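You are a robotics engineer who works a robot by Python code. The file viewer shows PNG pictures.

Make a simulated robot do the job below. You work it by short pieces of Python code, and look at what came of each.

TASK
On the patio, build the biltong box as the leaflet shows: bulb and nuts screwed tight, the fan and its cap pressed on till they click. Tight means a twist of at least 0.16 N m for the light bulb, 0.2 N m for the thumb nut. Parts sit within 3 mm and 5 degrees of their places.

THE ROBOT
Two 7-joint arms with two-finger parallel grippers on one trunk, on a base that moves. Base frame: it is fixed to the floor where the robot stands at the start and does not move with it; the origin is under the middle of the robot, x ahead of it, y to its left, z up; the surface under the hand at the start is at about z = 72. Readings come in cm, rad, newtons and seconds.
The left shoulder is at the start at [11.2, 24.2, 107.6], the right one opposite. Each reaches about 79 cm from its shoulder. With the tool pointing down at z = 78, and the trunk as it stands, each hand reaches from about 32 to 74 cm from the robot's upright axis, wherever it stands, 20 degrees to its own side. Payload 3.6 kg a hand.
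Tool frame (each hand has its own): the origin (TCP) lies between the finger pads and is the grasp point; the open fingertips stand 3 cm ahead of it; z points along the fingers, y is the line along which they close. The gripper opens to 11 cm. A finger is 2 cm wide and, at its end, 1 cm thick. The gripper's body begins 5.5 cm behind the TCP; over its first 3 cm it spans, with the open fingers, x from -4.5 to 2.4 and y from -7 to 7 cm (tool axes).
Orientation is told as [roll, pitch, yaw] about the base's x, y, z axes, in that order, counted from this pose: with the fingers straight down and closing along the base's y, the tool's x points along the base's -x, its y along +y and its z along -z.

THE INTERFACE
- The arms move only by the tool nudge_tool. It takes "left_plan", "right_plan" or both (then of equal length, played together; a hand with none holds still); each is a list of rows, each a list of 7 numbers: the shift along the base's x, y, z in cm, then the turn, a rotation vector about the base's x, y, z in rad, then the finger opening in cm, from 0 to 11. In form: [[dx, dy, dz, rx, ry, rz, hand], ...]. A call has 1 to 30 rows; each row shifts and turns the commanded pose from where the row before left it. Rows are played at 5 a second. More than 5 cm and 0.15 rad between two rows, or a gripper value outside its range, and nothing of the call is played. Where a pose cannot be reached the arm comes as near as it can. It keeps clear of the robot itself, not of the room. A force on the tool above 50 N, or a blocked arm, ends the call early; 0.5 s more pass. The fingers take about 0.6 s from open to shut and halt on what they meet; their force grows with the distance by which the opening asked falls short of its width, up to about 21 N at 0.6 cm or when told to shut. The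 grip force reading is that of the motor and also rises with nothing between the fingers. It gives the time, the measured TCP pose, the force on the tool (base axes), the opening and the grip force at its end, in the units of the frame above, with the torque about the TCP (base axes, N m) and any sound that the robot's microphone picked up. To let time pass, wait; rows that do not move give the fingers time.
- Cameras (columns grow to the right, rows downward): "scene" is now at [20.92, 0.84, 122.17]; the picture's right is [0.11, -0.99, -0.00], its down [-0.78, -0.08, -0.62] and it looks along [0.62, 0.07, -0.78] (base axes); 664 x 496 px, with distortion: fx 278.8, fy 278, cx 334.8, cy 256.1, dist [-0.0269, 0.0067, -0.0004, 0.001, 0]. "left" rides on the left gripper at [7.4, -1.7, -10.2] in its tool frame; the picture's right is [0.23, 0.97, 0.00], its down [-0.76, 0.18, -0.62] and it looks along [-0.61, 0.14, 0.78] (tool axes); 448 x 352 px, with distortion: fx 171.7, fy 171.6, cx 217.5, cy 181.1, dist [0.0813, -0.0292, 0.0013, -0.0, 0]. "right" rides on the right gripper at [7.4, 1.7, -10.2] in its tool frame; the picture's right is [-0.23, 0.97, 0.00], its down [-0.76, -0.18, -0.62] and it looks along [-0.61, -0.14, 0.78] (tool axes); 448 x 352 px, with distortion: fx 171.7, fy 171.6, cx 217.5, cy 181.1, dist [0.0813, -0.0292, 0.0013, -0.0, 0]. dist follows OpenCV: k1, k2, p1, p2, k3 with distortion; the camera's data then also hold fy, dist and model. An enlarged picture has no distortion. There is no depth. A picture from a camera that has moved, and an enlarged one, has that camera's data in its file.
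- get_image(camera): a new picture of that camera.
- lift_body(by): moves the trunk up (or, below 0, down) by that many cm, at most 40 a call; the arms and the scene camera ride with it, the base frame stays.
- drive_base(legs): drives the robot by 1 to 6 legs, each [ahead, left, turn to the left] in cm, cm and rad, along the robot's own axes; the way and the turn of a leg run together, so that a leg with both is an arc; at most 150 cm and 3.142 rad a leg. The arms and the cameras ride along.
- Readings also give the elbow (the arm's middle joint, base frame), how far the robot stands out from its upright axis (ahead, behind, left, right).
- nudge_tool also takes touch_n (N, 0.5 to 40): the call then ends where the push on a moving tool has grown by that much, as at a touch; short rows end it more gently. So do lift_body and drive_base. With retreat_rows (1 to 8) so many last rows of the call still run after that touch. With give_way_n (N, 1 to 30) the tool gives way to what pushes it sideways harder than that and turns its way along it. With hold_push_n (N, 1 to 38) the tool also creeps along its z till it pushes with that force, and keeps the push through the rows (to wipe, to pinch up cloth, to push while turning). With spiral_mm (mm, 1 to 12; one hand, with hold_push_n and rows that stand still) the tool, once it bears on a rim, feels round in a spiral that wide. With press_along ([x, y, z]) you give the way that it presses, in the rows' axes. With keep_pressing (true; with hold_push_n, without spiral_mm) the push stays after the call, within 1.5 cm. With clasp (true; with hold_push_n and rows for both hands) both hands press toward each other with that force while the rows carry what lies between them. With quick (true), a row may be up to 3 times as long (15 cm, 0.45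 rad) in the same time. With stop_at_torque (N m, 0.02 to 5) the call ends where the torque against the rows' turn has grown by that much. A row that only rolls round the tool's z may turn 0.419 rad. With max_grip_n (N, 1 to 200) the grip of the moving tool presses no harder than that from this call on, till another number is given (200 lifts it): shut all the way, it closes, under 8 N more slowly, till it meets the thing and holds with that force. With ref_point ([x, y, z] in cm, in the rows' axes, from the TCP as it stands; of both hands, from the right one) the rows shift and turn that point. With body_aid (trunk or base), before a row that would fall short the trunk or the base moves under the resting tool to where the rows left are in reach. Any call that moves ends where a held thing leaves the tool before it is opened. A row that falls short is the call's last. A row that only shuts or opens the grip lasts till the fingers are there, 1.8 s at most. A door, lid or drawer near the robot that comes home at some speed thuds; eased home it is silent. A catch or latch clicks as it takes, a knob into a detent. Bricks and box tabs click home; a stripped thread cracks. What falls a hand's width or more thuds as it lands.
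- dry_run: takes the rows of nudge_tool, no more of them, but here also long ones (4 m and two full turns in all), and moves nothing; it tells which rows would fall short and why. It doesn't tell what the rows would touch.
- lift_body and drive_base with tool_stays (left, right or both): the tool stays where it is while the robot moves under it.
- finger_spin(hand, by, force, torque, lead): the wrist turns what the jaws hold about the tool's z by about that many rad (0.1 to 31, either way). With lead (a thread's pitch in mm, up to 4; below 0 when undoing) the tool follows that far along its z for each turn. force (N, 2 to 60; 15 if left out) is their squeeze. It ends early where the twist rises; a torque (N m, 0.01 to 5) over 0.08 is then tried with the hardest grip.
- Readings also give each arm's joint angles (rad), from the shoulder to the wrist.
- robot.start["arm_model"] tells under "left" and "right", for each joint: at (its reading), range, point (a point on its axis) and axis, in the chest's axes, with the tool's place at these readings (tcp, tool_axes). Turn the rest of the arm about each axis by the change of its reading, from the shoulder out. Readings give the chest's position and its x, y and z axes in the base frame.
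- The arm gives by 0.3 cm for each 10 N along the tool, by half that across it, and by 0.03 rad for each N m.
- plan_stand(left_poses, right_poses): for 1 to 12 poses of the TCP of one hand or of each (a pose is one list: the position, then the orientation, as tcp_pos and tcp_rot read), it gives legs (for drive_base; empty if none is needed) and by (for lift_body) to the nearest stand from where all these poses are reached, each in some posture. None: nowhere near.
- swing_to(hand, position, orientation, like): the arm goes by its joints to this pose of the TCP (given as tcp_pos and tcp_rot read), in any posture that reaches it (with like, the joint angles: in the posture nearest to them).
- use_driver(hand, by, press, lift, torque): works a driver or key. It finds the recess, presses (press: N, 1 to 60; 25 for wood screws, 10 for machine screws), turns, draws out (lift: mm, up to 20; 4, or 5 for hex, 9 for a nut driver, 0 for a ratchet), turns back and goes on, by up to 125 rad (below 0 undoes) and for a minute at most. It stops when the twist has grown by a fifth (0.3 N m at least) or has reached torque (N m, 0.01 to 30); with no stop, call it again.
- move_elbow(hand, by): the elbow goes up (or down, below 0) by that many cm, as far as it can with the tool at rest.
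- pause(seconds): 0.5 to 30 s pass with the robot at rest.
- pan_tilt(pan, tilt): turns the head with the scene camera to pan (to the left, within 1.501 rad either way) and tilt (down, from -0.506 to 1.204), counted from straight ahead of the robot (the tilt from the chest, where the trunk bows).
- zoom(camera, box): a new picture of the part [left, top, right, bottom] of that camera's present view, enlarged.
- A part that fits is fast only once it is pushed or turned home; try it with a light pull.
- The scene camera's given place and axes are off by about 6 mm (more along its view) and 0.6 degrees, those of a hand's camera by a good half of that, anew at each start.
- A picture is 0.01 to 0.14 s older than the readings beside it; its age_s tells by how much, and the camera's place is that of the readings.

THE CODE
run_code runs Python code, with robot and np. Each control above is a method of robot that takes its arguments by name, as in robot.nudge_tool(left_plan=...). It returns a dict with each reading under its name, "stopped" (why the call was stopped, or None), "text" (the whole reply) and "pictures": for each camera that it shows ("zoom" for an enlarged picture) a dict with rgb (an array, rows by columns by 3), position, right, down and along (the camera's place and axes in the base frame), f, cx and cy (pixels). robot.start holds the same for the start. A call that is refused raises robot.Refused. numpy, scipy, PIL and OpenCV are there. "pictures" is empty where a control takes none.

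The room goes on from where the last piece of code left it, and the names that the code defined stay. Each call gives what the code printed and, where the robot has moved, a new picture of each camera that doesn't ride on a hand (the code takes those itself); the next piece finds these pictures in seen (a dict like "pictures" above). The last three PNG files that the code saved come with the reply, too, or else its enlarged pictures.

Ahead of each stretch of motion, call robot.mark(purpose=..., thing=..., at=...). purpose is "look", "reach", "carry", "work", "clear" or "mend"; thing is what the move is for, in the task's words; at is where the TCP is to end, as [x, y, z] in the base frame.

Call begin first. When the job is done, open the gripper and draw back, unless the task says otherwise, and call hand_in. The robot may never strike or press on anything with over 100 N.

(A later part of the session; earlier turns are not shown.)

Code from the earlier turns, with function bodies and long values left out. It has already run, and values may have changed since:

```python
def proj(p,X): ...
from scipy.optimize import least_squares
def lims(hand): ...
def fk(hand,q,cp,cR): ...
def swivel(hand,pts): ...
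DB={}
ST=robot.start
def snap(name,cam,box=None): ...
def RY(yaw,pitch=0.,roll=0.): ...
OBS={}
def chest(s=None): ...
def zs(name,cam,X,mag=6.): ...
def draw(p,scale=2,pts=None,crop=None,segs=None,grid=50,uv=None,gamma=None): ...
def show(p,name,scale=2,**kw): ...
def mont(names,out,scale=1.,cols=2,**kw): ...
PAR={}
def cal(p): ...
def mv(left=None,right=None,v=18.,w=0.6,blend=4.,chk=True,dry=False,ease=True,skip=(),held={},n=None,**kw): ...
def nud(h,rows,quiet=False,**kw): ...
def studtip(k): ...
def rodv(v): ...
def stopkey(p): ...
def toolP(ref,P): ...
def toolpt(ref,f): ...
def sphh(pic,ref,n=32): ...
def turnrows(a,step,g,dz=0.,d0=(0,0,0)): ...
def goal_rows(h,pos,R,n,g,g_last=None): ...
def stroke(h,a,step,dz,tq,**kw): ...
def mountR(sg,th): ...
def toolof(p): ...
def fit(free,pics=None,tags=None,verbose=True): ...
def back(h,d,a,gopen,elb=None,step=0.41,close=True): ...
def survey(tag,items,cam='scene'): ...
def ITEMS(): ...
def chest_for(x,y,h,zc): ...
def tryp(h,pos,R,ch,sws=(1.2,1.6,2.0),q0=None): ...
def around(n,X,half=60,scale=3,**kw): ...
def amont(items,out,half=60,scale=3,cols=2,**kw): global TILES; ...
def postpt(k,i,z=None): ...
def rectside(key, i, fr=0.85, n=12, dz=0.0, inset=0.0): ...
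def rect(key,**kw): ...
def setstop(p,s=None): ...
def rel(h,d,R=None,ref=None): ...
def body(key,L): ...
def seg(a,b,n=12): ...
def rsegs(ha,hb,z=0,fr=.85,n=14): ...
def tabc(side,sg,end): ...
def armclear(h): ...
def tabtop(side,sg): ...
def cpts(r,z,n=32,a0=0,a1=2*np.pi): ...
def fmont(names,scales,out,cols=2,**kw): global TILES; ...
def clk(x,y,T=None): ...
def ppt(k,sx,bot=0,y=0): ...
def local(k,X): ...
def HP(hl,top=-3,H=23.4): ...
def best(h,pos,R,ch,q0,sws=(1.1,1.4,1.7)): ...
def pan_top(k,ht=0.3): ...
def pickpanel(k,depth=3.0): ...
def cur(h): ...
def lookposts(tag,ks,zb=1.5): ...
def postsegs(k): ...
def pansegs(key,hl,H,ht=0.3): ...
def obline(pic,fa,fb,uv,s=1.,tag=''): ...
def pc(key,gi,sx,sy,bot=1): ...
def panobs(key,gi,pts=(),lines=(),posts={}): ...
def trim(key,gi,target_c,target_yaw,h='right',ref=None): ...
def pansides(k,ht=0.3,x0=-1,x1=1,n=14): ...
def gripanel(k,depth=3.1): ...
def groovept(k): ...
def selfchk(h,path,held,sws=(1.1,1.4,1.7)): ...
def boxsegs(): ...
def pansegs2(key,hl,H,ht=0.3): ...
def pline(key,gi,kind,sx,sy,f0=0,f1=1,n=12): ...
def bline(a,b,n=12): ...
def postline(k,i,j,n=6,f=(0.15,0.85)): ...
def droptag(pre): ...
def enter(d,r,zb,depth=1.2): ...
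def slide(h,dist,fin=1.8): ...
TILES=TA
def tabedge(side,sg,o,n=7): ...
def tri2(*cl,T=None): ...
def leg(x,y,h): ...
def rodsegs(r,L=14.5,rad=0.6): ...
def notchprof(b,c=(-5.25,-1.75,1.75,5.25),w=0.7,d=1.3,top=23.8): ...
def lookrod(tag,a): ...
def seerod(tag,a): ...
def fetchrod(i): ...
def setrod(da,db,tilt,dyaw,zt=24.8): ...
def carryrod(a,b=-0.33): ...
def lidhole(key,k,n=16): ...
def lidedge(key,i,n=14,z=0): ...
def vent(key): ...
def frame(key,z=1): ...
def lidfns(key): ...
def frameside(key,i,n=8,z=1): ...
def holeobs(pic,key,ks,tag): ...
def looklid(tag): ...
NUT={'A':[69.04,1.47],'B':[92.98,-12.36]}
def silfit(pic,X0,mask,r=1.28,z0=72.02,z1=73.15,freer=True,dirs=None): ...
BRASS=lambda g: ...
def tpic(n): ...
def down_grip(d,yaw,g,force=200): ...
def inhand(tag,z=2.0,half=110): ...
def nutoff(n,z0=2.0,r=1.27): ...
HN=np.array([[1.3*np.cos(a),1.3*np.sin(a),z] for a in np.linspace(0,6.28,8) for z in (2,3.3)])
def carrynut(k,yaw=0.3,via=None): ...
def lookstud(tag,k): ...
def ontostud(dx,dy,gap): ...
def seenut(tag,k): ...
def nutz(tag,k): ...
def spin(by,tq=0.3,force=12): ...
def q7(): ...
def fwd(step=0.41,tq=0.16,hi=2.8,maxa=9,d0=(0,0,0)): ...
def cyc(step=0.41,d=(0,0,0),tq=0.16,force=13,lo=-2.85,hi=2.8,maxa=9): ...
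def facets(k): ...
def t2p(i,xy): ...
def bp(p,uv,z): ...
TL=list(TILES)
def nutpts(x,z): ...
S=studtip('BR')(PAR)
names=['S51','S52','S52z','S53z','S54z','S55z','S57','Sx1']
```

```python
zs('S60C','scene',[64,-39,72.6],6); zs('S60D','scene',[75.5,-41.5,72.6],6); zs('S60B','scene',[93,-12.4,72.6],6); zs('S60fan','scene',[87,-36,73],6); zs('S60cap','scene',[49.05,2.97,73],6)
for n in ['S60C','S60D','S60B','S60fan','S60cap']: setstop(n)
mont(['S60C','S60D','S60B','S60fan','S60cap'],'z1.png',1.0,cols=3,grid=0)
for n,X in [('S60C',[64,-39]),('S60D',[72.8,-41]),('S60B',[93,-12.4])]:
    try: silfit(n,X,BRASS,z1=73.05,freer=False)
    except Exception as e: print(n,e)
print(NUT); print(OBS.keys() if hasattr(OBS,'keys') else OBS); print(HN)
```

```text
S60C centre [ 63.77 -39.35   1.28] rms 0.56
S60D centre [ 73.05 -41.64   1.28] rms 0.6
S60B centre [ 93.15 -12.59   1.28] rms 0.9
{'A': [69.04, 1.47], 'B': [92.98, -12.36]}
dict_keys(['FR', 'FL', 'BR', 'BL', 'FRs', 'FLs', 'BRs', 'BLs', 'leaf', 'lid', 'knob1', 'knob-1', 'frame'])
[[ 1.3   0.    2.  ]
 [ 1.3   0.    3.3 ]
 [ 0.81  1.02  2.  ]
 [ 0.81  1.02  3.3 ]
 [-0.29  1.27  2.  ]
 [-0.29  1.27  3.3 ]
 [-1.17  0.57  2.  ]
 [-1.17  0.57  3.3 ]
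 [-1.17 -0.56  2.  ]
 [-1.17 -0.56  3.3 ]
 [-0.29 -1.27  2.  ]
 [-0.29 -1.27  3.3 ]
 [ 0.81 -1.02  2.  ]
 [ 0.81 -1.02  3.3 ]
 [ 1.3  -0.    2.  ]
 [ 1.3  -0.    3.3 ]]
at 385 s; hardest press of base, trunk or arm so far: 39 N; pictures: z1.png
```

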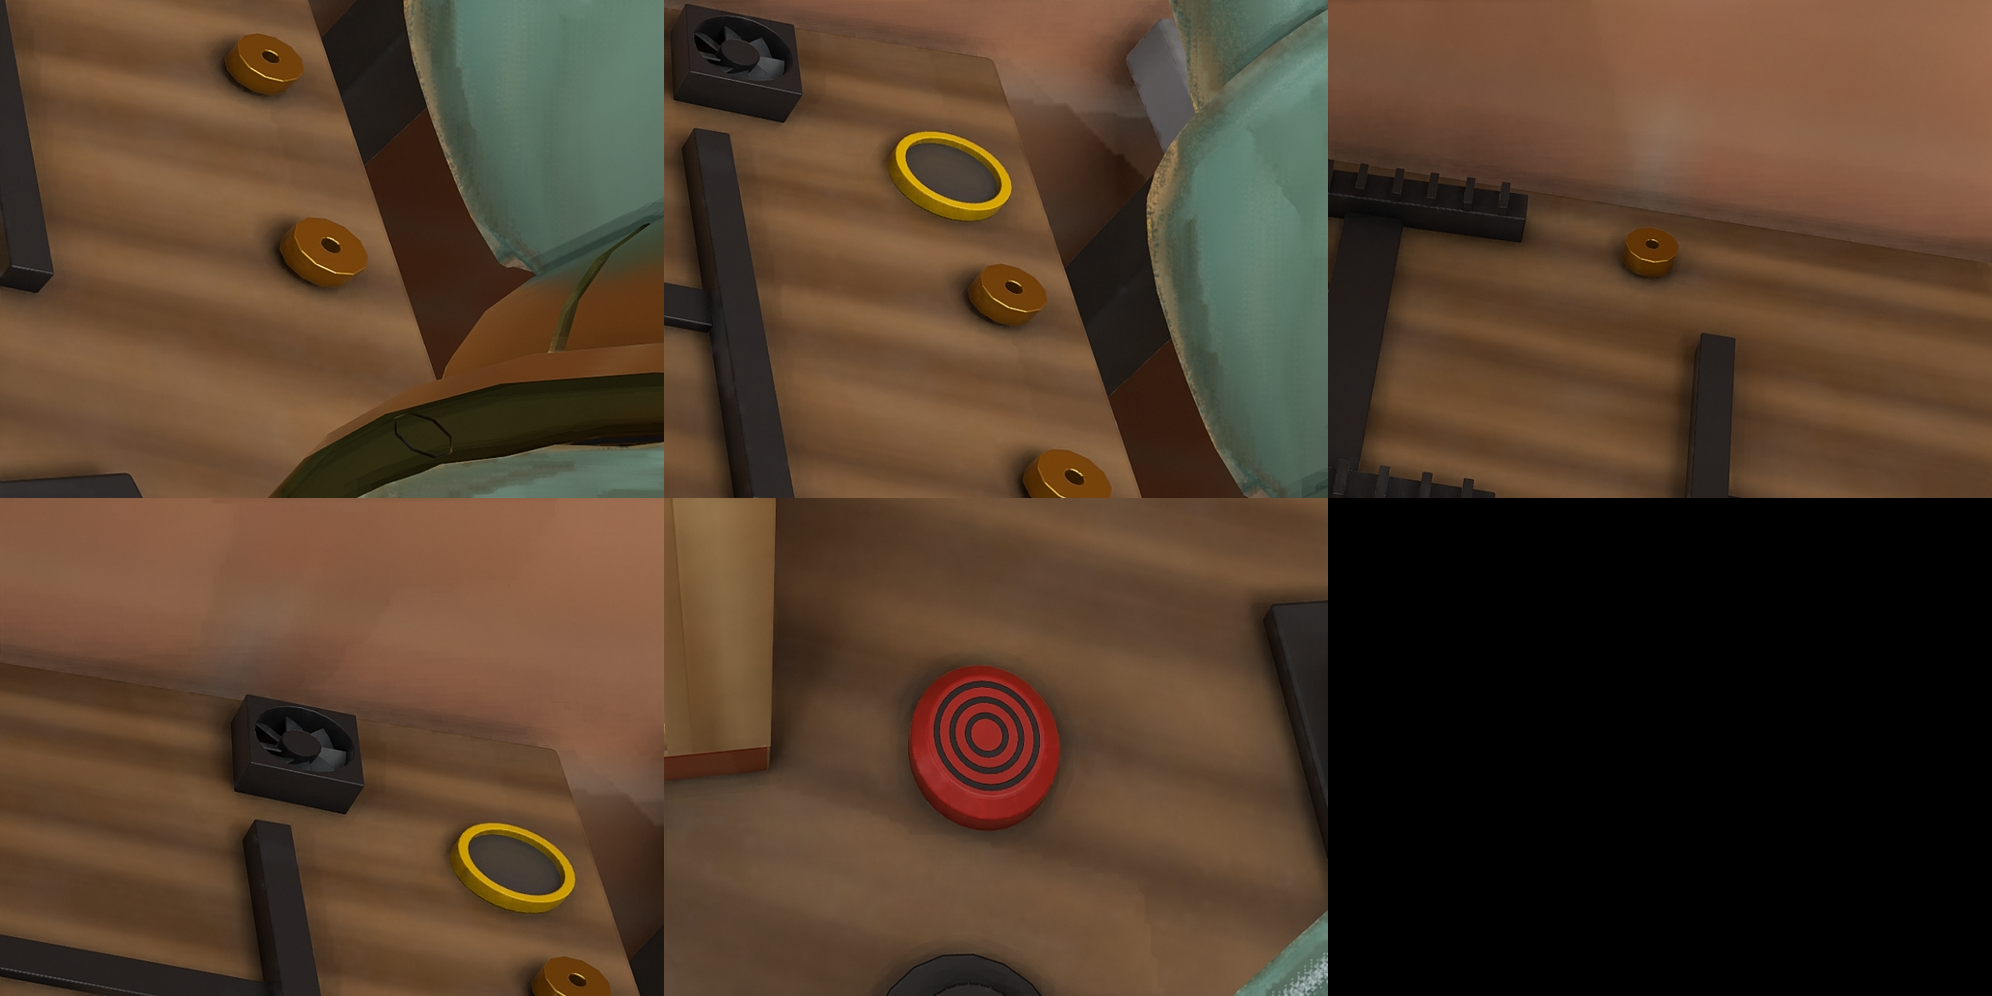

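```python
ims=[draw(cal('R49n'),6,crop=[160,110,310,260],grid=0,gamma=0.6),draw(cal('S60C'),6,crop=[245,180,395,330],grid=0,gamma=0.7)]
mont(ims,'z1.png')
p=cal('R49n'); print(p['position'],p['f'],PAR['nA'])
ims=[draw(cal('S51'),6,crop=[240,90,390,240],grid=0,gamma=0.7),draw(cal('S52'),6,crop=[250,185,400,335],grid=0,gamma=0.6)]
mont(ims,'z2.png')
```

```text
[62.35  4.74 90.23] 862.9 [69.04  1.47 73.15  1.3   0.3 ]
at 385 s; hardest press of base, trunk or arm so far: 39 N; pictures: z1.png, z2.png
```

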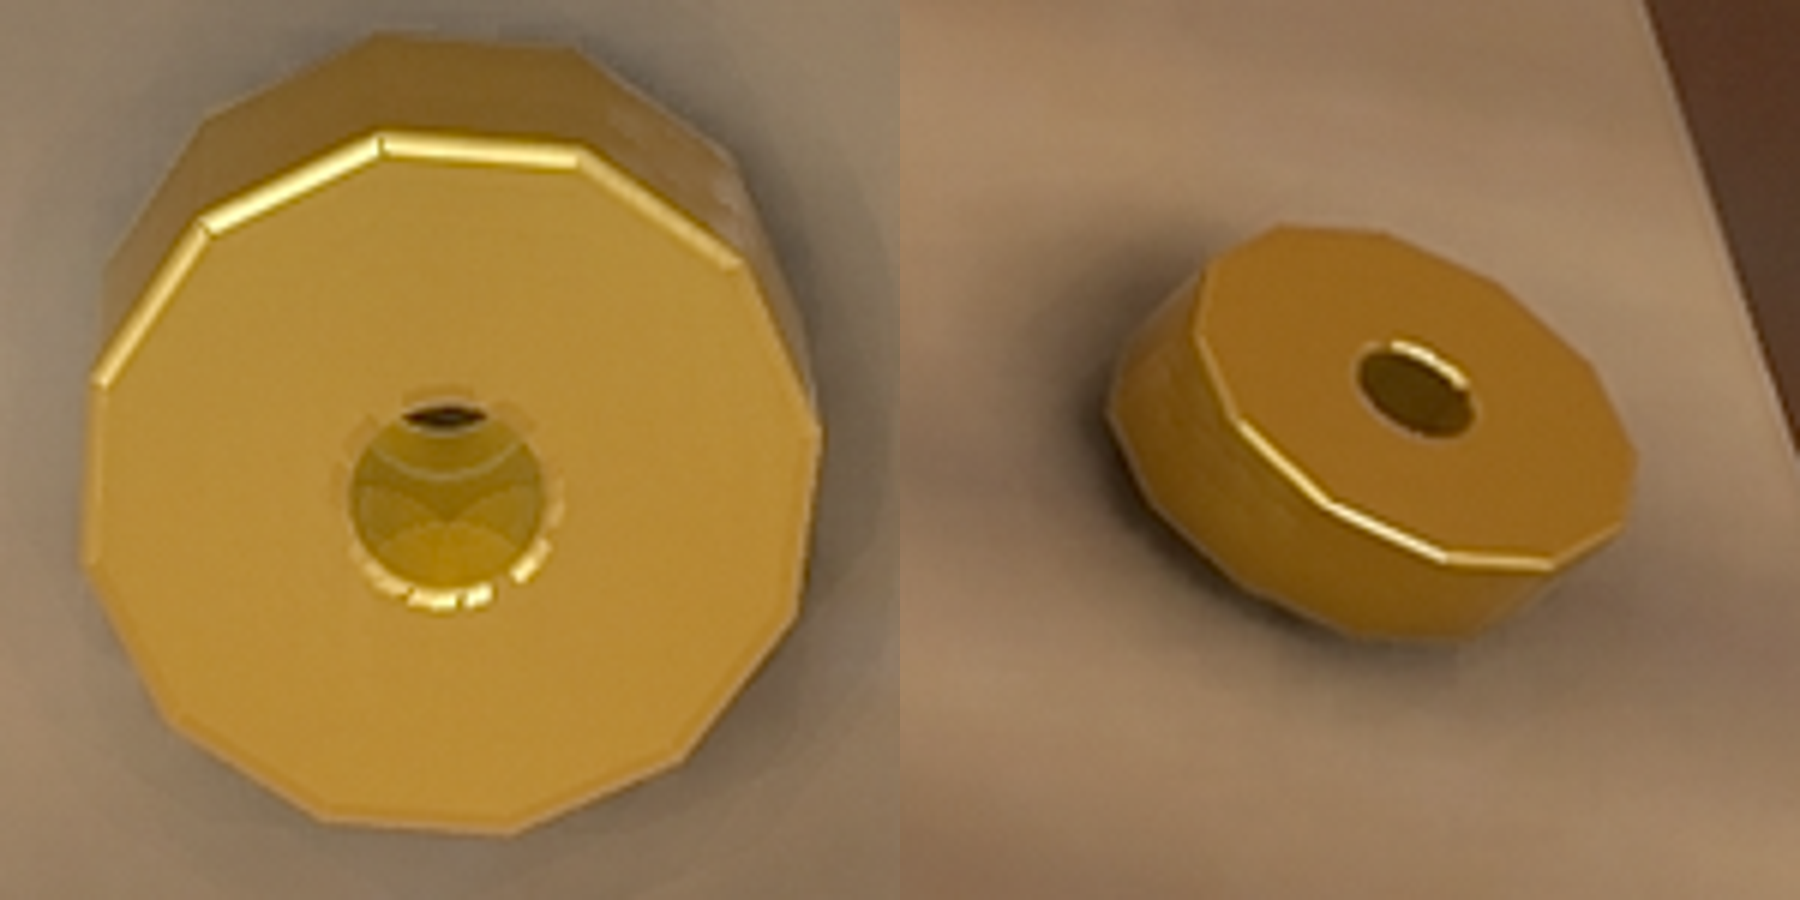

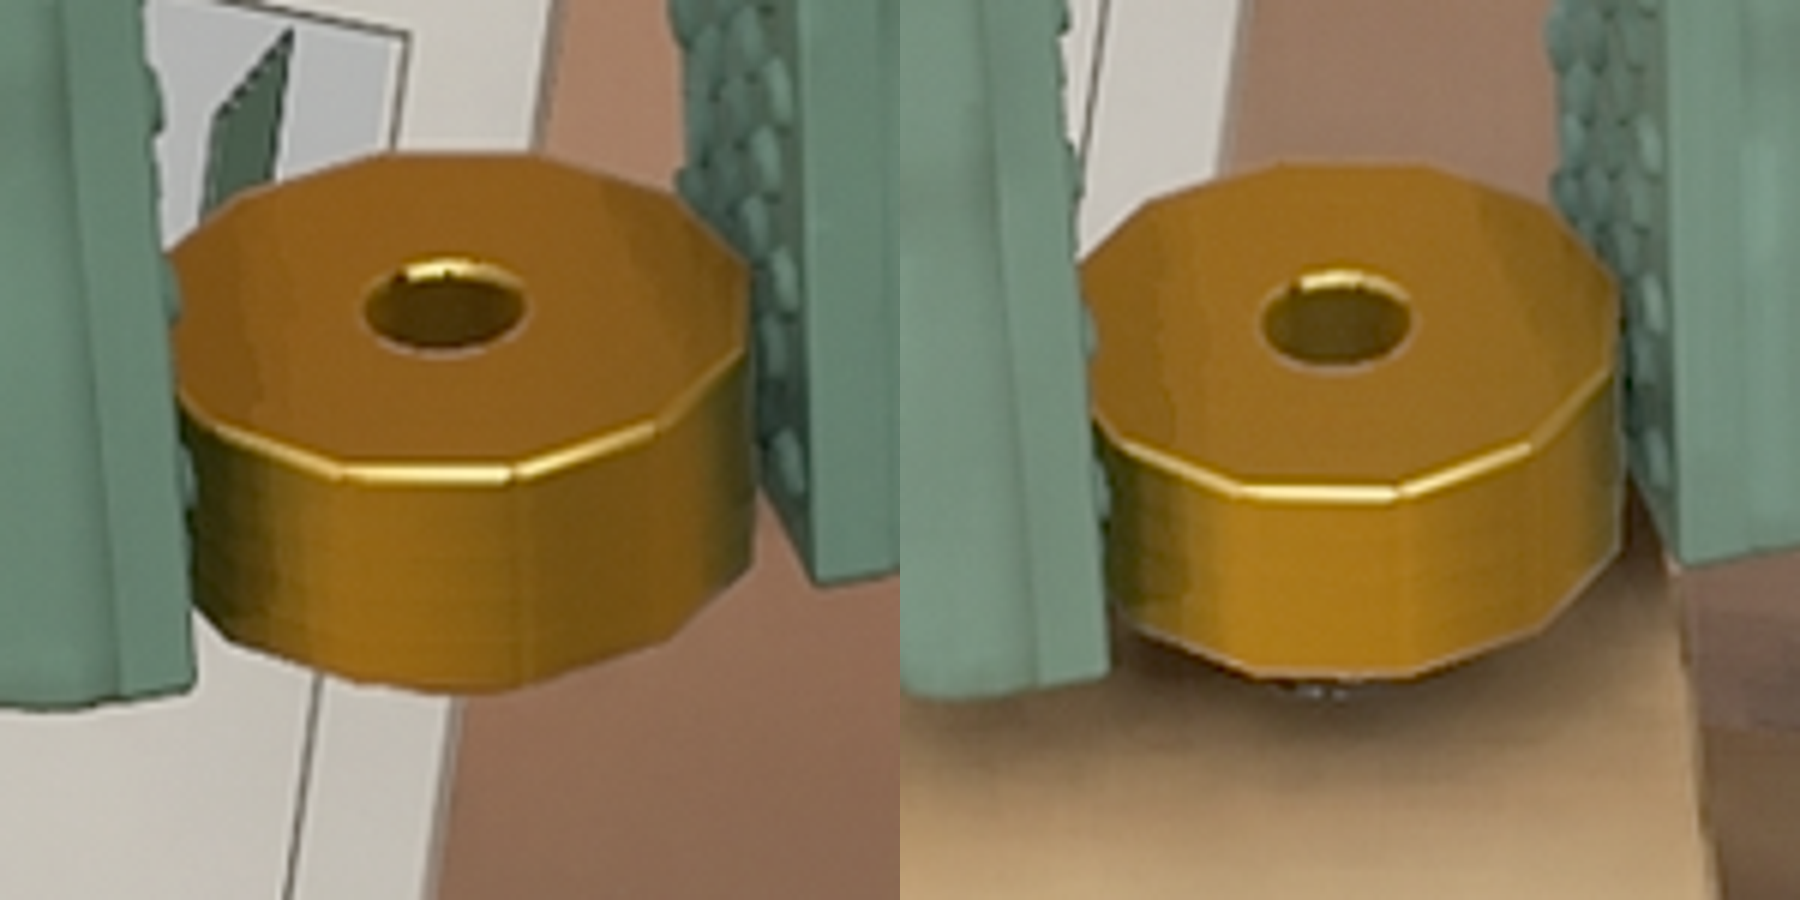

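```python
t,R=cur('right')
robot.mark(purpose='work',thing='thumb nut',at=list(map(float,t)))
y0=q7()
o=nud('right',[[0,0,0,0,0,-0.06,0]]*12,stop_at_torque=0.25)
print(y0,q7()); print(o['text'][:600])
```

```text
t 386.4 stopped: stopped in row 5 (right hand): the torque grew by the amount asked; the commanded pose is now the measured one {}
  right [68.61, 13.26, 103.26] [0.002, 0.008, 2.604] F [-1.4, -1.0, 1.5] T [0.01, -0.03, -0.15] gap 2.34 19.5 elb [66.86, -15.06, 116.62] q [ 1.9   0.84 -1.45  1.84 -2.21  2.19  1.37]
  TEXT: right joints allow a turn about the tool's z of: [2.094, -4.538] | hardest press of base, trunk or arm so far: 39 N | stops so far: 1 | stopped in row 5 (right hand): the torque grew by the amount asked; the commanded pose is now the measured one
1.183 1.372
clock: 386.4
left_tcp_pos: [25.08, 57.52, 101.93]
left_tcp_rot: [0.003, 0.005, -0.919]
left_wrist_force: [0.3, 0.3, -0.6]
left_ft_torque: [0.03, 0.01, -0.01]
left_finger_gap: 7.97
left_grasp_force: 0.0
left_joint angles: [1.587, 1.456, -1.103, 2.196, 2.557, -2.293, 0.077]
left_elbow: [-2.58, 59.03, 113.47]
right_tcp_pos: [68.61, 13.26, 103.26]
right_tcp_rot: [0.002, 0.008, 2.604]
right_wrist_force: [-1.4, -1.0, 1.5]
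right_ft_torque: [0.01, -0.03, -0.15]
right_finger_gap: 2.34
right_grasp_force: 19.5
right_joint angles: [1.895, 0.84, -1.45, 1.838, -2.208, 2.192, 1.372]
right_elbow: [66.86, -15.
at 386 s; hardest press of base, trunk or arm so far: 39 N; pictures: scene
```

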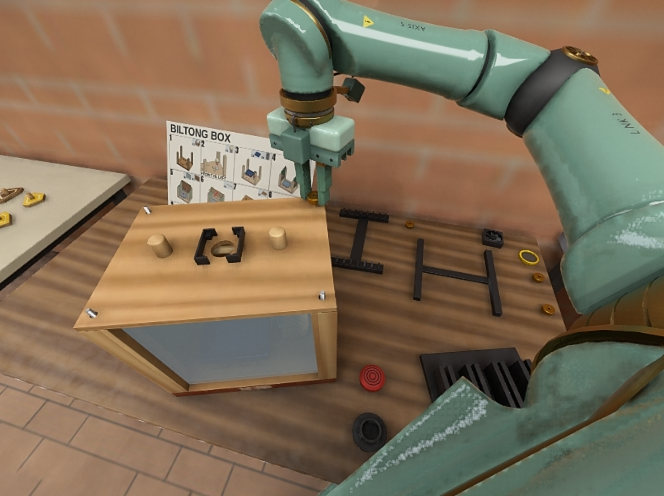

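```python
a=facets('BR')
o=nud('right',[[0,0,0,0,0,-0.07,0]]*7+[[0,0,0,0,0,-0.05,4.2],[0,0,0,0,0,-0.03,4.2]],stop_at_torque=0.75)
b=facets('BR'); mont([a,b],'z1.png'); print(o.get('sound'),[k for k in o if 'sound' in k or 'heard' in k])
```

```text
t 389.0 stopped: None {}
  right [68.82, 13.26, 103.36] [0.002, 0.009, 2.041] F [-0.3, -0.3, -0.1] T [-0.02, -0.02, 0.0] gap 4.19 0.1 elb [66.89, -14.74, 115.56] q [ 1.84  0.83 -1.38  1.83 -2.28  2.27  1.89]
  TEXT: right joints allow a turn about the tool's z of: [1.396, -5.061] | hardest press of base, trunk or arm so far: 39 N | stops so far: 1
None []
at 389 s; hardest press of base, trunk or arm so far: 39 N; pictures: scene, z1.png
```

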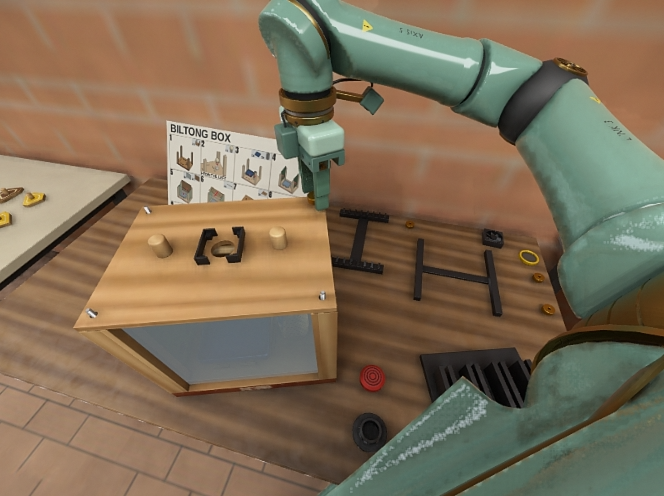

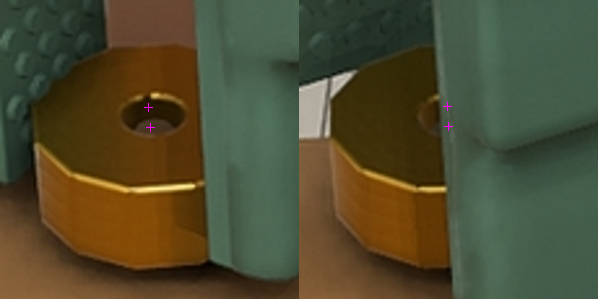

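```python
NUT.update(B=[93.15,-12.59],C=[63.77,-39.35],D=[73.05,-41.64])
ch=chest(); q=np.array(ST['right_joint angles']); print(swivel('right',fk('right',q,*ch)[2]))
for k in ['FL','BL','FR']:
    S=studtip(k)(PAR)
    for yaw in [0.3,0.8]:
        q0=q.copy(); q0[6]=-2.3
        print(k,yaw); tryp('right',[S[0],S[1],103.3],yaw,ch,sws=(1.4,1.7,2.0),q0=q0)
for k in 'BCD':
    q0=q.copy(); q0[6]=-0.5
    print(k); tryp('right',[*NUT[k],75.2],-2.6,ch,sws=(1.1,1.4,1.7),q0=q0)
print(lims('right'))
```

```text
1.446061823401451
FL 0.3
  right [ 47.47  38.34 103.3 ] sw 1.4 err 0.000 [ 1.81 -0.11 -1.32  1.35 -2.42  2.29 -2.22] minmargin 0.29 elb [ 57.9   12.25 115.34]
  right [ 47.47  38.34 103.3 ] sw 1.7 err 0.000 [ 1.99 -0.08 -1.55  1.35 -2.01  1.99 -2.06] minmargin 0.32 elb [ 57.79  11.38 120.18]
  right [ 47.47  38.34 103.3 ] sw 2.0 err 0.000 [ 2.17 -0.1  -1.77  1.35 -1.66  1.73 -2.  ] minmargin 0.30 elb [ 56.28  10.88 124.84]
FL 0.8
  right [ 47.47  38.34 103.3 ] sw 1.4 err 0.000 [ 1.81 -0.11 -1.32  1.35 -2.42  2.29 -2.72] minmargin 0.28 elb [ 57.89  12.25 115.34]
  right [ 47.47  38.34 103.3 ] sw 1.7 err 0.000 [ 1.99 -0.08 -1.55  1.35 -2.01  1.99 -2.56] minmargin 0.32 elb [ 57.79  11.38 120.18]
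  right [ 47.47  38.34 103.3 ] sw 2.0 err 0.000 [ 2.17 -0.1  -1.77  1.35 -1.66  1.73 -2.5 ] minmargin 0.30 elb [ 56.28  10.89 124.84]
BL 0.3
  right [ 66.23  40.   103.3 ] sw 1.4 err 0.000 [ 1.87 -0.15 -1.35  0.58 -2.47  2.2  -2.89] minmargin 0.11 elb [ 56.68  13.18 117.04]
  right [ 66.23  40.   103.3 ] sw 1.7 err 0.000 [ 1.95 -0.15 -1.63  0.58 -2.1   2.07 -2.81] minmargin 0.19 elb [ 56.58  12.94 118.77]
  right [ 66.23  40.   103.3 ] sw 2.0 err 0.000 [ 2.03 -0.16 -1.9   0.58 -1.75  1.94 -2.77] minmargin 0.23 elb [ 56.03  12.97 120.43]
BL 0.8
  right [ 66.23  40.   103.3 ] sw 1.4 err 0.385 [ 1.87 -0.15 -1.35  0.59 -2.47  2.2  -3.  ] minmargin 0.00 elb [ 56.76  13.12 117.02]
  right [ 66.23  40.   103.3 ] sw 1.7 err 0.304 [ 1.95 -0.14 -1.63  0.59 -2.1   2.06 -3.  ] minmargin 0.00 elb [ 56.65  12.87 118.78]
  right [ 66.23  40.   103.3 ] sw 2.0 err 0.265 [ 2.03 -0.16 -1.9   0.59 -1.75  1.94 -3.  ] minmargin 0.00 elb [ 56.09  12.91 120.46]
FR 0.3
  right [ 49.83  11.65 103.3 ] sw 1.4 err 0.000 [ 1.77  0.68 -1.2   2.4  -2.13  2.3  -1.93] minmargin 0.11 elb [ 67.21 -10.12 114.4 ]
  right [ 49.83  11.65 103.3 ] sw 1.7 err 0.000 [ 2.12  0.74 -1.56  2.4  -1.81  1.88 -1.79] minmargin 0.11 elb [ 65.93 -12.41 121.97]
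  right [ 49.83  11.65 103.3 ] sw 2.0 err 0.000 [ 2.47  0.69 -1.92  2.4  -1.56  1.53 -1.75] minmargin 0.11 elb [ 62.71 -13.33 129.24]
FR 0.8
  right [ 49.83  11.65 103.3 ] sw 1.4 err 0.000 [ 1.77  0.68 -1.2   2.4  -2.13  2.3  -2.43] minmargin 0.11 elb [ 67.21 -10.11 114.4 ]
  right [ 49.83  11.65 103.3 ] sw 1.7 err 0.000 [ 2.12  0.74 -1.56  2.4  -1.81  1.88 -2.29] minmargin 0.11 elb [ 65.93 -12.4  121.97]
  right [ 49.83  11.65 103.3 ] sw 2.0 err 0.000 [ 2.47  0.69 -1.92  2.4  -1.56  1.53 -2.25] minmargin 0.11 elb [ 62.71 -13.32 129.24]
B
  right [ 93.15 -12.59  75.2 ] sw 1.1 err 0.005 [ 1.3   0.67 -0.86  0.2  -2.48  1.53 -0.94] minmargin 0.16 elb [ 65.56 -11.37 103.41]
  right [ 93.15 -12.59  75.2 ] sw 1.4 err 0.005 [ 1.33  0.69 -1.16  0.2  -2.19  1.5  -0.92] minmargin 0.16 elb [ 65.57 -11.35 103.43]
  right [ 93.15 -12.59  75.2 ] sw 1.7 err 0.005 [ 1.36  0.69 -1.43  0.2  -1.93  1.47 -0.9 ] minmargin 0.16 elb [ 65.57 -11.36 103.43]
C
  right [ 63.77 -39.35  75.2 ] sw 1.1 err 0.000 [-0.54  0.64  0.97  1.66 -2.85  1.96 -1.25] minmargin 0.02 elb [ 35.11 -35.24  94.85]
  right [ 63.77 -39.35  75.2 ] sw 1.4 err 0.000 [ 2.37  2.38 -2.23  1.66 -2.53  1.69 -1.  ] minmargin 0.19 elb [ 35.42 -38.32 100.01]
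  right [ 63.77 -39.35  75.2 ] sw 1.7 err 0.000 [ 2.13  2.24 -2.26  1.66 -2.25  1.42 -0.81] minmargin 0.30 elb [ 37.11 -40.27 105.45]
D
  right [ 73.05 -41.64  75.2 ] sw 1.1 err 0.000 [-0.3   0.91  0.78  1.23 -2.75  1.85 -1.27] minmargin 0.11 elb [ 44.98 -35.11  97.02]
  right [ 73.05 -41.64  75.2 ] sw 1.4 err 0.000 [ 2.65  2.11 -2.45  1.23 -2.42  1.64 -1.1 ] minmargin 0.11 elb [ 45.25 -37.17 100.94]
  right [ 73.05 -41.64  75.2 ] sw 1.7 err 0.000 [ 2.42  1.98 -2.5   1.23 -2.11  1.42 -0.96] minmargin 0.07 elb [ 46.42 -38.3  105.07]
(array([-1.15, -0.4 , -2.57,  0.03, -2.86, -2.86, -3.  ]), array([2.97, 2.57, 2.57, 2.51, 2.86, 2.86, 3.  ]))
at 389 s; hardest press of base, trunk or arm so far: 39 N; pictures: none, as the robot has not moved
```

```python
t,R=cur('right'); D_=NUT['D']
wr=[([t[0],t[1],108],2.15,4.2),([70,0,108],2.7,4.2),([72.5,-33,90],4.0,4.2),([*D_,84],4.3,4.2),([*D_,81],4.3,4.2)]
p_=mv(right=wr,v=22,w=0.68,blend=5,dry=True)
```

```text
right 21 rows; ik err 0.000 margin [0.54 0.51 0.33 0.45 0.49 0.5  1.15] {'fingers': (1.5, 'lid', 0), 'body': (7.4, 'knob-1', 0), 'cam': (12.9, 'BRs', 0), 'wrist': (10.7, 'BRs', 0), 'forearm': (16.5, 'BRs', 0), 'upper': (20.0, 'lid', 0)}
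every row is in reach
at 389 s; hardest press of base, trunk or arm so far: 39 N; pictures: scene
```

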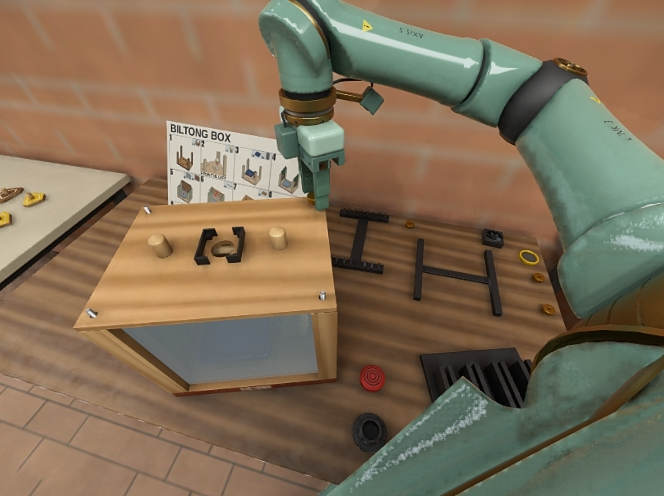

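```python
robot.mark(purpose='reach',thing='thumb nut',at=[*D_,75.3])
o=mv(right=wr,v=22,w=0.68,blend=5)
def looknut(tag,X):
    zs('R'+tag,'right',[X[0],X[1],72.8],5); setstop('R'+tag); snap('R'+tag+'w','right')
    x=silfit('R'+tag,X,BRASS,z0=72.15,z1=73.15); t,R=toolof('R'+tag); print('tool',t,'d',x[:2]-t[:2])
    mont([draw(cal('R'+tag),1.6,grid=0,segs=[cpts(x[2],z)+[x[0],x[1],0] for z in (72.15,73.15)]),draw(DB['R'+tag+'w'],1.6,grid=0)],'z1.png'); return x,t
x,t=looknut('61',D_)
zs('S61A','scene',studtip('BR')(PAR),6); show('S61A','z2.png',1,grid=0)
```

```text
right 21 rows; ik err 0.000 margin [0.54 0.51 0.33 0.45 0.49 0.5  1.15] {'fingers': (1.5, 'lid', 0), 'body': (7.4, 'knob-1', 0), 'cam': (12.9, 'BRs', 0), 'wrist': (10.7, 'BRs', 0), 'forearm': (16.5, 'BRs', 0), 'upper': (20.0, 'lid', 0)}
t 393.7 stopped: None {}
  right [72.79, -41.6, 80.83] [0.0, -0.001, -1.986] F [0.2, 0.4, -0.4] T [-0.06, -0.01, 0.0] gap 4.19 0.1 elb [45.63, -39.44, 109.77] q [ 1.98  1.94 -2.11  1.36 -1.99  1.45 -1.54]
  TEXT: right joints allow a turn about the tool's z of: [4.887, -1.396] | hardest press of base, trunk or arm so far: 39 N | stops so far: 1
   true right [ 72.78 -41.7   80.79] [-0.0, -0.001, -1.985]
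R61 centre [ 72.64 -41.47   1.17] rms 2.09
tool [ 72.78 -41.79  80.74] d [-0.14  0.32]
at 394 s; hardest press of base, trunk or arm so far: 39 N; pictures: scene, z1.png, z2.png
```

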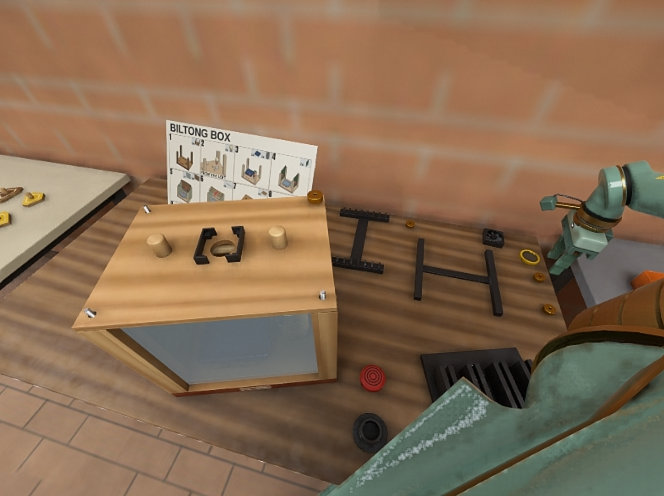

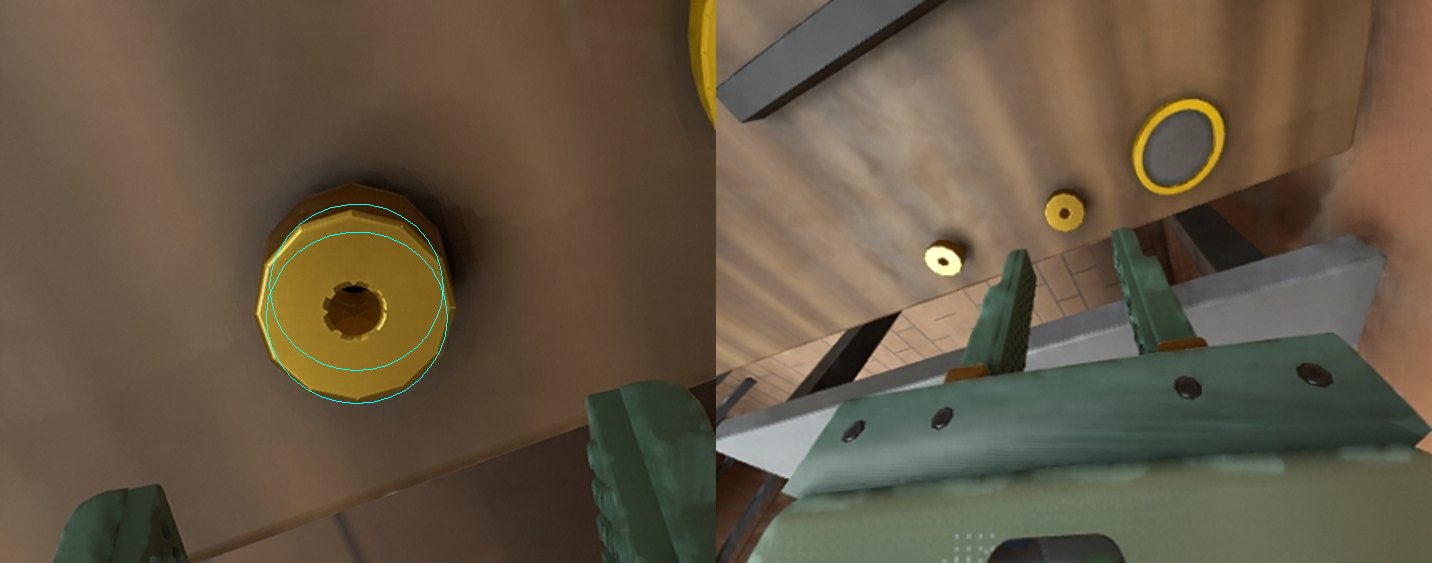

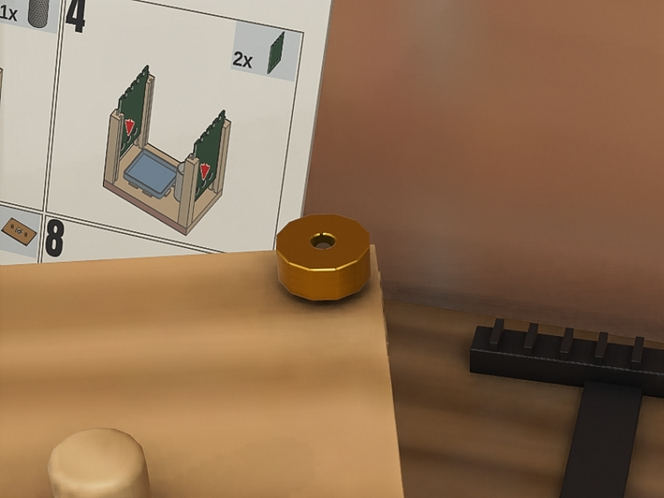

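```python
def gonfit(pic,uv,X0,R=1.255,z=None):
    p=cal(pic); uv=np.array(uv,float)
    def f(y):
        P=bp(p,uv,y[2] if z is None else z)[:,:2]-y[:2]; a=np.arctan2(P[:,1],P[:,0]); k=np.round((a-y[3])/(np.pi/6))
        return (P-R*np.c_[np.cos(y[3]+k*np.pi/6),np.sin(y[3]+k*np.pi/6)]).ravel()
    P=bp(p,uv,X0[2])[:,:2]; c=P.mean(0) if len(uv)>=11 else np.array(X0[:2]); a0=np.arctan2(*(P[0]-c)[::-1])
    s=least_squares(f,[c[0],c[1],X0[2],a0]); print(pic,'centre',s.x[:3],'vertex angle %.3f'%(s.x[3]%(np.pi/6)),'rms %.3f'%np.sqrt((s.fun**2).mean())); return s.x
uv=(np.array([(352,210),(404,221),(442,257),(455,307),(443,355),(408,389),(359,401),(308,392),(270,360),(256,312),(266,262),(301,224)])+.5)/1.6-.5
x=gonfit('R61',uv,[*D_,73.15]); gonfit('R61',uv,[*D_,73.15],z=73.15)
uv2=(np.array([(383,140),(583,152),(742,262),(820,430),(797,612),(685,760),(515,833),(325,820),(168,722),(85,560),(97,383),(203,225)])+.5)/6-.5+[160,110]
gonfit('R49n',uv2,[69,1.5,73.15]); print(toolof('R49n')[0],toolof('R50n')[0],toolof('R61')[0],cur('right')[0])
print(bp(cal('R61'),(np.array([(355,311)])+.5)/1.6-.5,73.15))
```

```text
R61 centre [ 72.86 -41.13  73.74] vertex angle 0.440 rms 0.013
R61 centre [ 72.72 -41.33  73.15] vertex angle 0.440 rms 0.034
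R49n centre [68.78  1.39 73.72] vertex angle 0.192 rms 0.008
[69.08  1.25 80.84] [68.99  1.32 75.27] [ 72.78 -41.79  80.74] [ 72.78 -41.7   80.79]
[[ 72.7  -41.34  73.15]]
at 394 s; hardest press of base, trunk or arm so far: 39 N; pictures: none, as the robot has not moved
```

```python
o=down_grip([0.0,0.54,-5.45],-1.917,4.2)
inhand('R62'); show(cal('R62'),'z1.png',2,grid=50); print(toolof('R62')[0])
```

```text
t 395.1 stopped: None {}
  right [73.04, -41.17, 75.44] [-0.003, -0.004, -1.916] F [-0.4, 0.7, 0.6] T [0.0, -0.03, 0.0] gap 4.19 0.0 elb [47.76, -38.52, 108.48] q [ 2.16  1.87 -2.46  1.26 -1.87  1.24 -1.55]
  TEXT: right joints allow a turn about the tool's z of: [4.887, -1.396] | hardest press of base, trunk or arm so far: 39 N | stops so far: 1
   true right [ 72.95 -41.14  75.46] [-0.004, -0.005, -1.917]
t 395.6 stopped: None {}
  right [73.01, -40.99, 75.39] [-0.003, -0.004, -1.916] F [-0.4, 0.6, 0.4] T [-0.01, -0.02, -0.02] gap 2.33 21.7 elb [47.82, -38.4, 108.47] q [ 2.16  1.87 -2.46  1.25 -1.87  1.24 -1.54]
  TEXT: right joints allow a turn about the tool's z of: [4.887, -1.396] | hardest press of base, trunk or arm so far: 39 N | stops so far: 1
[ 73.01 -41.16  75.41]
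at 396 s; hardest press of base, trunk or arm so far: 39 N; pictures: scene, z1.png
```

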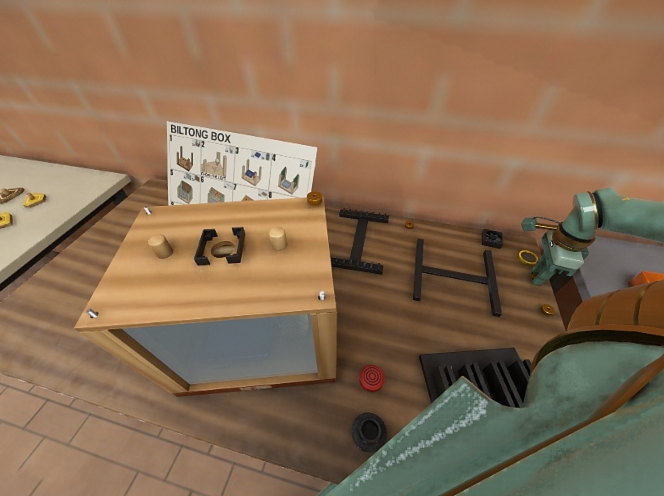

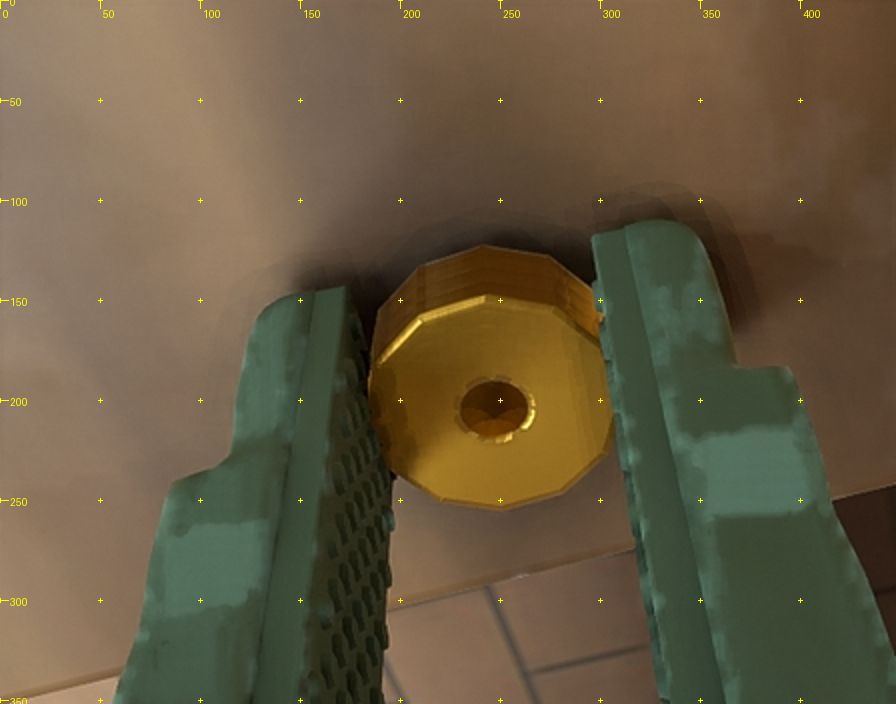

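```python
def nutinhand(pic,uv,X0):
    x=gonfit(pic,uv,X0,R=1.28); t,R=toolof(pic); h=R.T@(x[:3]-t); print('in hand',h); return h
uv=(np.array([(487,297),(555,307),(599,345),(610,452),(563,492),(501,508),(440,498),(391,465),(380,362),(421,318)])+.5)/2-.5
hD=nutinhand('R62',uv,[72.8,-41.3,73.4])
t,R=toolof('R62'); print(R.T@(bp(cal('R62'),[(247.2,204.2)],73.4)[0]-t))
t,R=toolof('R50n'); print('A',R.T@(bp(cal('R50n'),[(243.5,192.5)],73.4)[0]-t))
t,R=cur('right'); S=studtip('FL')(PAR)
YF=0.85+2*np.pi
wr=[([t[0],t[1],83],None,None),([70,-18,106],5.3,None),([62,2,111],5.9,None),([S[0]+1,S[1]-4,111],YF-.05,None),([S[0],S[1],107.9],YF,None)]
p_=mv(right=wr,held={'right':HN},v=22,w=0.68,blend=5,dry=True)
```

```text
R62 centre [ 72.91 -41.43  73.28] vertex angle 0.035 rms 0.018
in hand [-0.27  0.01  2.14]
[-0.2   0.02  2.01]
A [0.18 0.02 1.87]
right 27 rows; ik err 0.948 margin [0.19 0.   0.19 0.33 1.   0.99 0.58] {'fingers': (4.0, 'FLs', 26), 'body': (10.5, 'knob1', 26), 'cam': (16.3, 'FLs', 26), 'wrist': (16.0, 'knob-1', 19), 'forearm': (21.2, 'knob-1', 26), 'upper': (20.1, 'lid', 26), 'held': (3.8, 'FLs', 26)}
every row is in reach
at 396 s; hardest press of base, trunk or arm so far: 39 N; pictures: scene
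```

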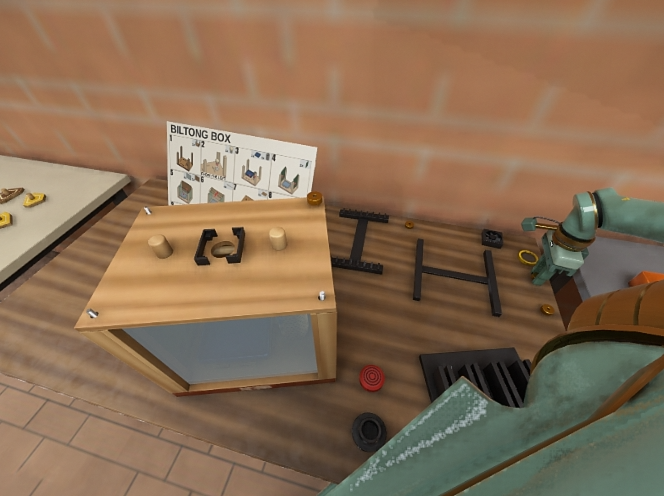

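```python
hD=np.array([-0.22,0.01,2.05])
T_=S-RY(YF)@[hD[0],hD[1],0]
wr=[([t[0],t[1],83],None,None),([70,-18,106],5.3,None),([62,2,111],5.9,None),([T_[0]+1,T_[1]-4,111],YF-.05,None),([T_[0],T_[1],107.0],YF,None)]
robot.mark(purpose='carry',thing='thumb nut',at=[float(T_[0]),float(T_[1]),103.5])
o=mv(right=wr,held={'right':HN},v=22,w=0.68,blend=5,chk=False)
def lookstud(tag,k,h):
    S=studtip(k)(PAR); zs('R'+tag,'right',S+[0,0,0.8],5); zs('S'+tag,'scene',S+[0,0,2],6); setstop('R'+tag); setstop('S'+tag)
    t,R=toolof('R'+tag); sg=[t+(cpts(1.28,z)+h)@R.T for z in(0,1.0)]+[S+cpts(0.2,0)]
    amont([('R'+tag,S+[0,0,.8]),('S'+tag,S+[0,0,2.0])],'z1.png',170,2.5,2,segs=sg)
    print('tool',t,'stud',S,TILES)
lookstud('63','FL',hD)
```

```text
t 401.4 stopped: None {}
  right [47.16, 38.32, 107.2] [0.005, 0.006, 0.849] F [-0.1, -0.6, 0.1] T [-0.03, -0.01, -0.01] gap 2.33 20.9 elb [57.32, 11.83, 119.88] q [ 1.98 -0.1  -1.4   1.31 -2.18  2.2  -2.73]
  TEXT: right joints allow a turn about the tool's z of: [6.109, -0.349] | hardest press of base, trunk or arm so far: 39 N | stops so far: 1
   true right [ 47.17  38.32 107.18] [0.004, 0.006, 0.848]
tool [ 47.18  38.32 107.17] stud [ 47.47  38.34 100.89] [('R63', 0, 0, 850, 74, 12, 2.5), ('S63', 850, 0, 850, 151, 63, 2.5)]
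at 401 s; hardest press of base, trunk or arm so far: 39 N; pictures: scene, z1.png
```

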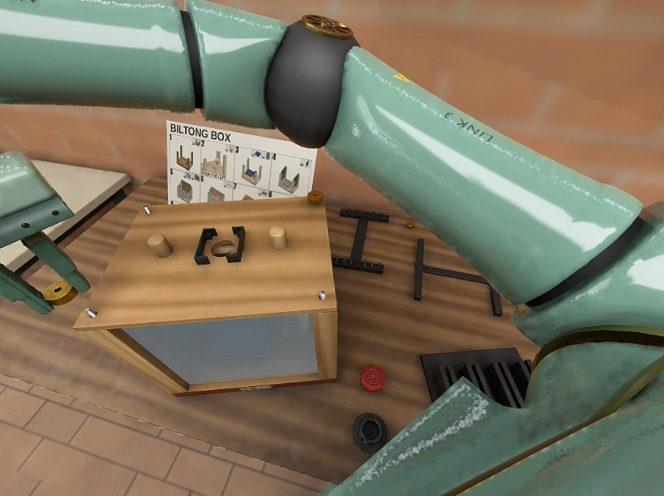

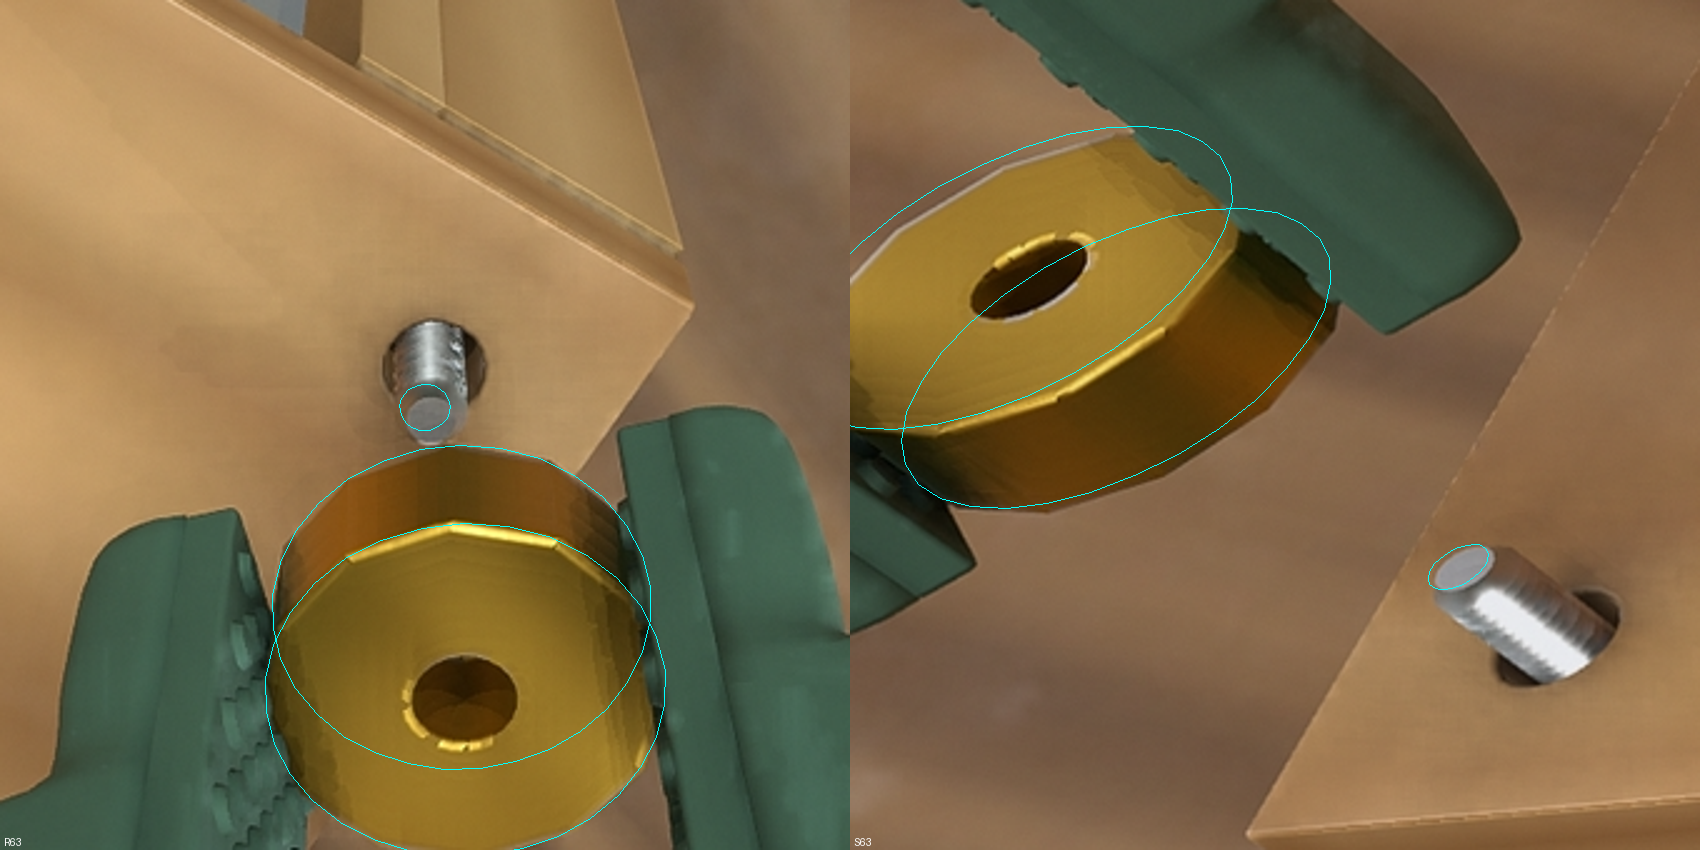

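```python
def reln(tag,k,sR,nR,sS,nS,dz0=4.2):
    global TL; TL=list(TILES); S=studtip(k)(PAR); pR,pS=cal('R'+tag),cal('S'+tag)
    u=[t2p(0,sR)[0],t2p(0,nR)[0],t2p(1,sS)[0],t2p(1,nS)[0]]
    sr=bp(pR,[u[0]],S[2])[0]; ss=bp(pS,[u[2]],S[2])[0]
    f=lambda d:np.r_[proj(pR,sr+d)[0]-u[1],proj(pS,ss+d)[0]-u[3]]
    s=least_squares(f,[0,0,dz0]); print('stud by hand cam',sr,'by scene',ss,'nut top - tip',s.x,'res',s.fun.round(1)); return s.x
d=reln('63','FL',(427,415),(464,698),(1463,567),(1032,277))
t,R=toolof('R63'); print('hand-cam only',t+R@hD-bp(cal('R63'),t2p(0,(427,415)),100.89)[0])
```

```text
stud by hand cam [ 47.51  38.39 100.89] by scene [ 47.46  38.3  100.89] nut top - tip [-0.16  0.1   4.17] res [-0.5  0.5 -0.1  0.7]
hand-cam only [-0.2   0.09  4.23]
at 401 s; hardest press of base, trunk or arm so far: 39 N; pictures: none, as the robot has not moved
```

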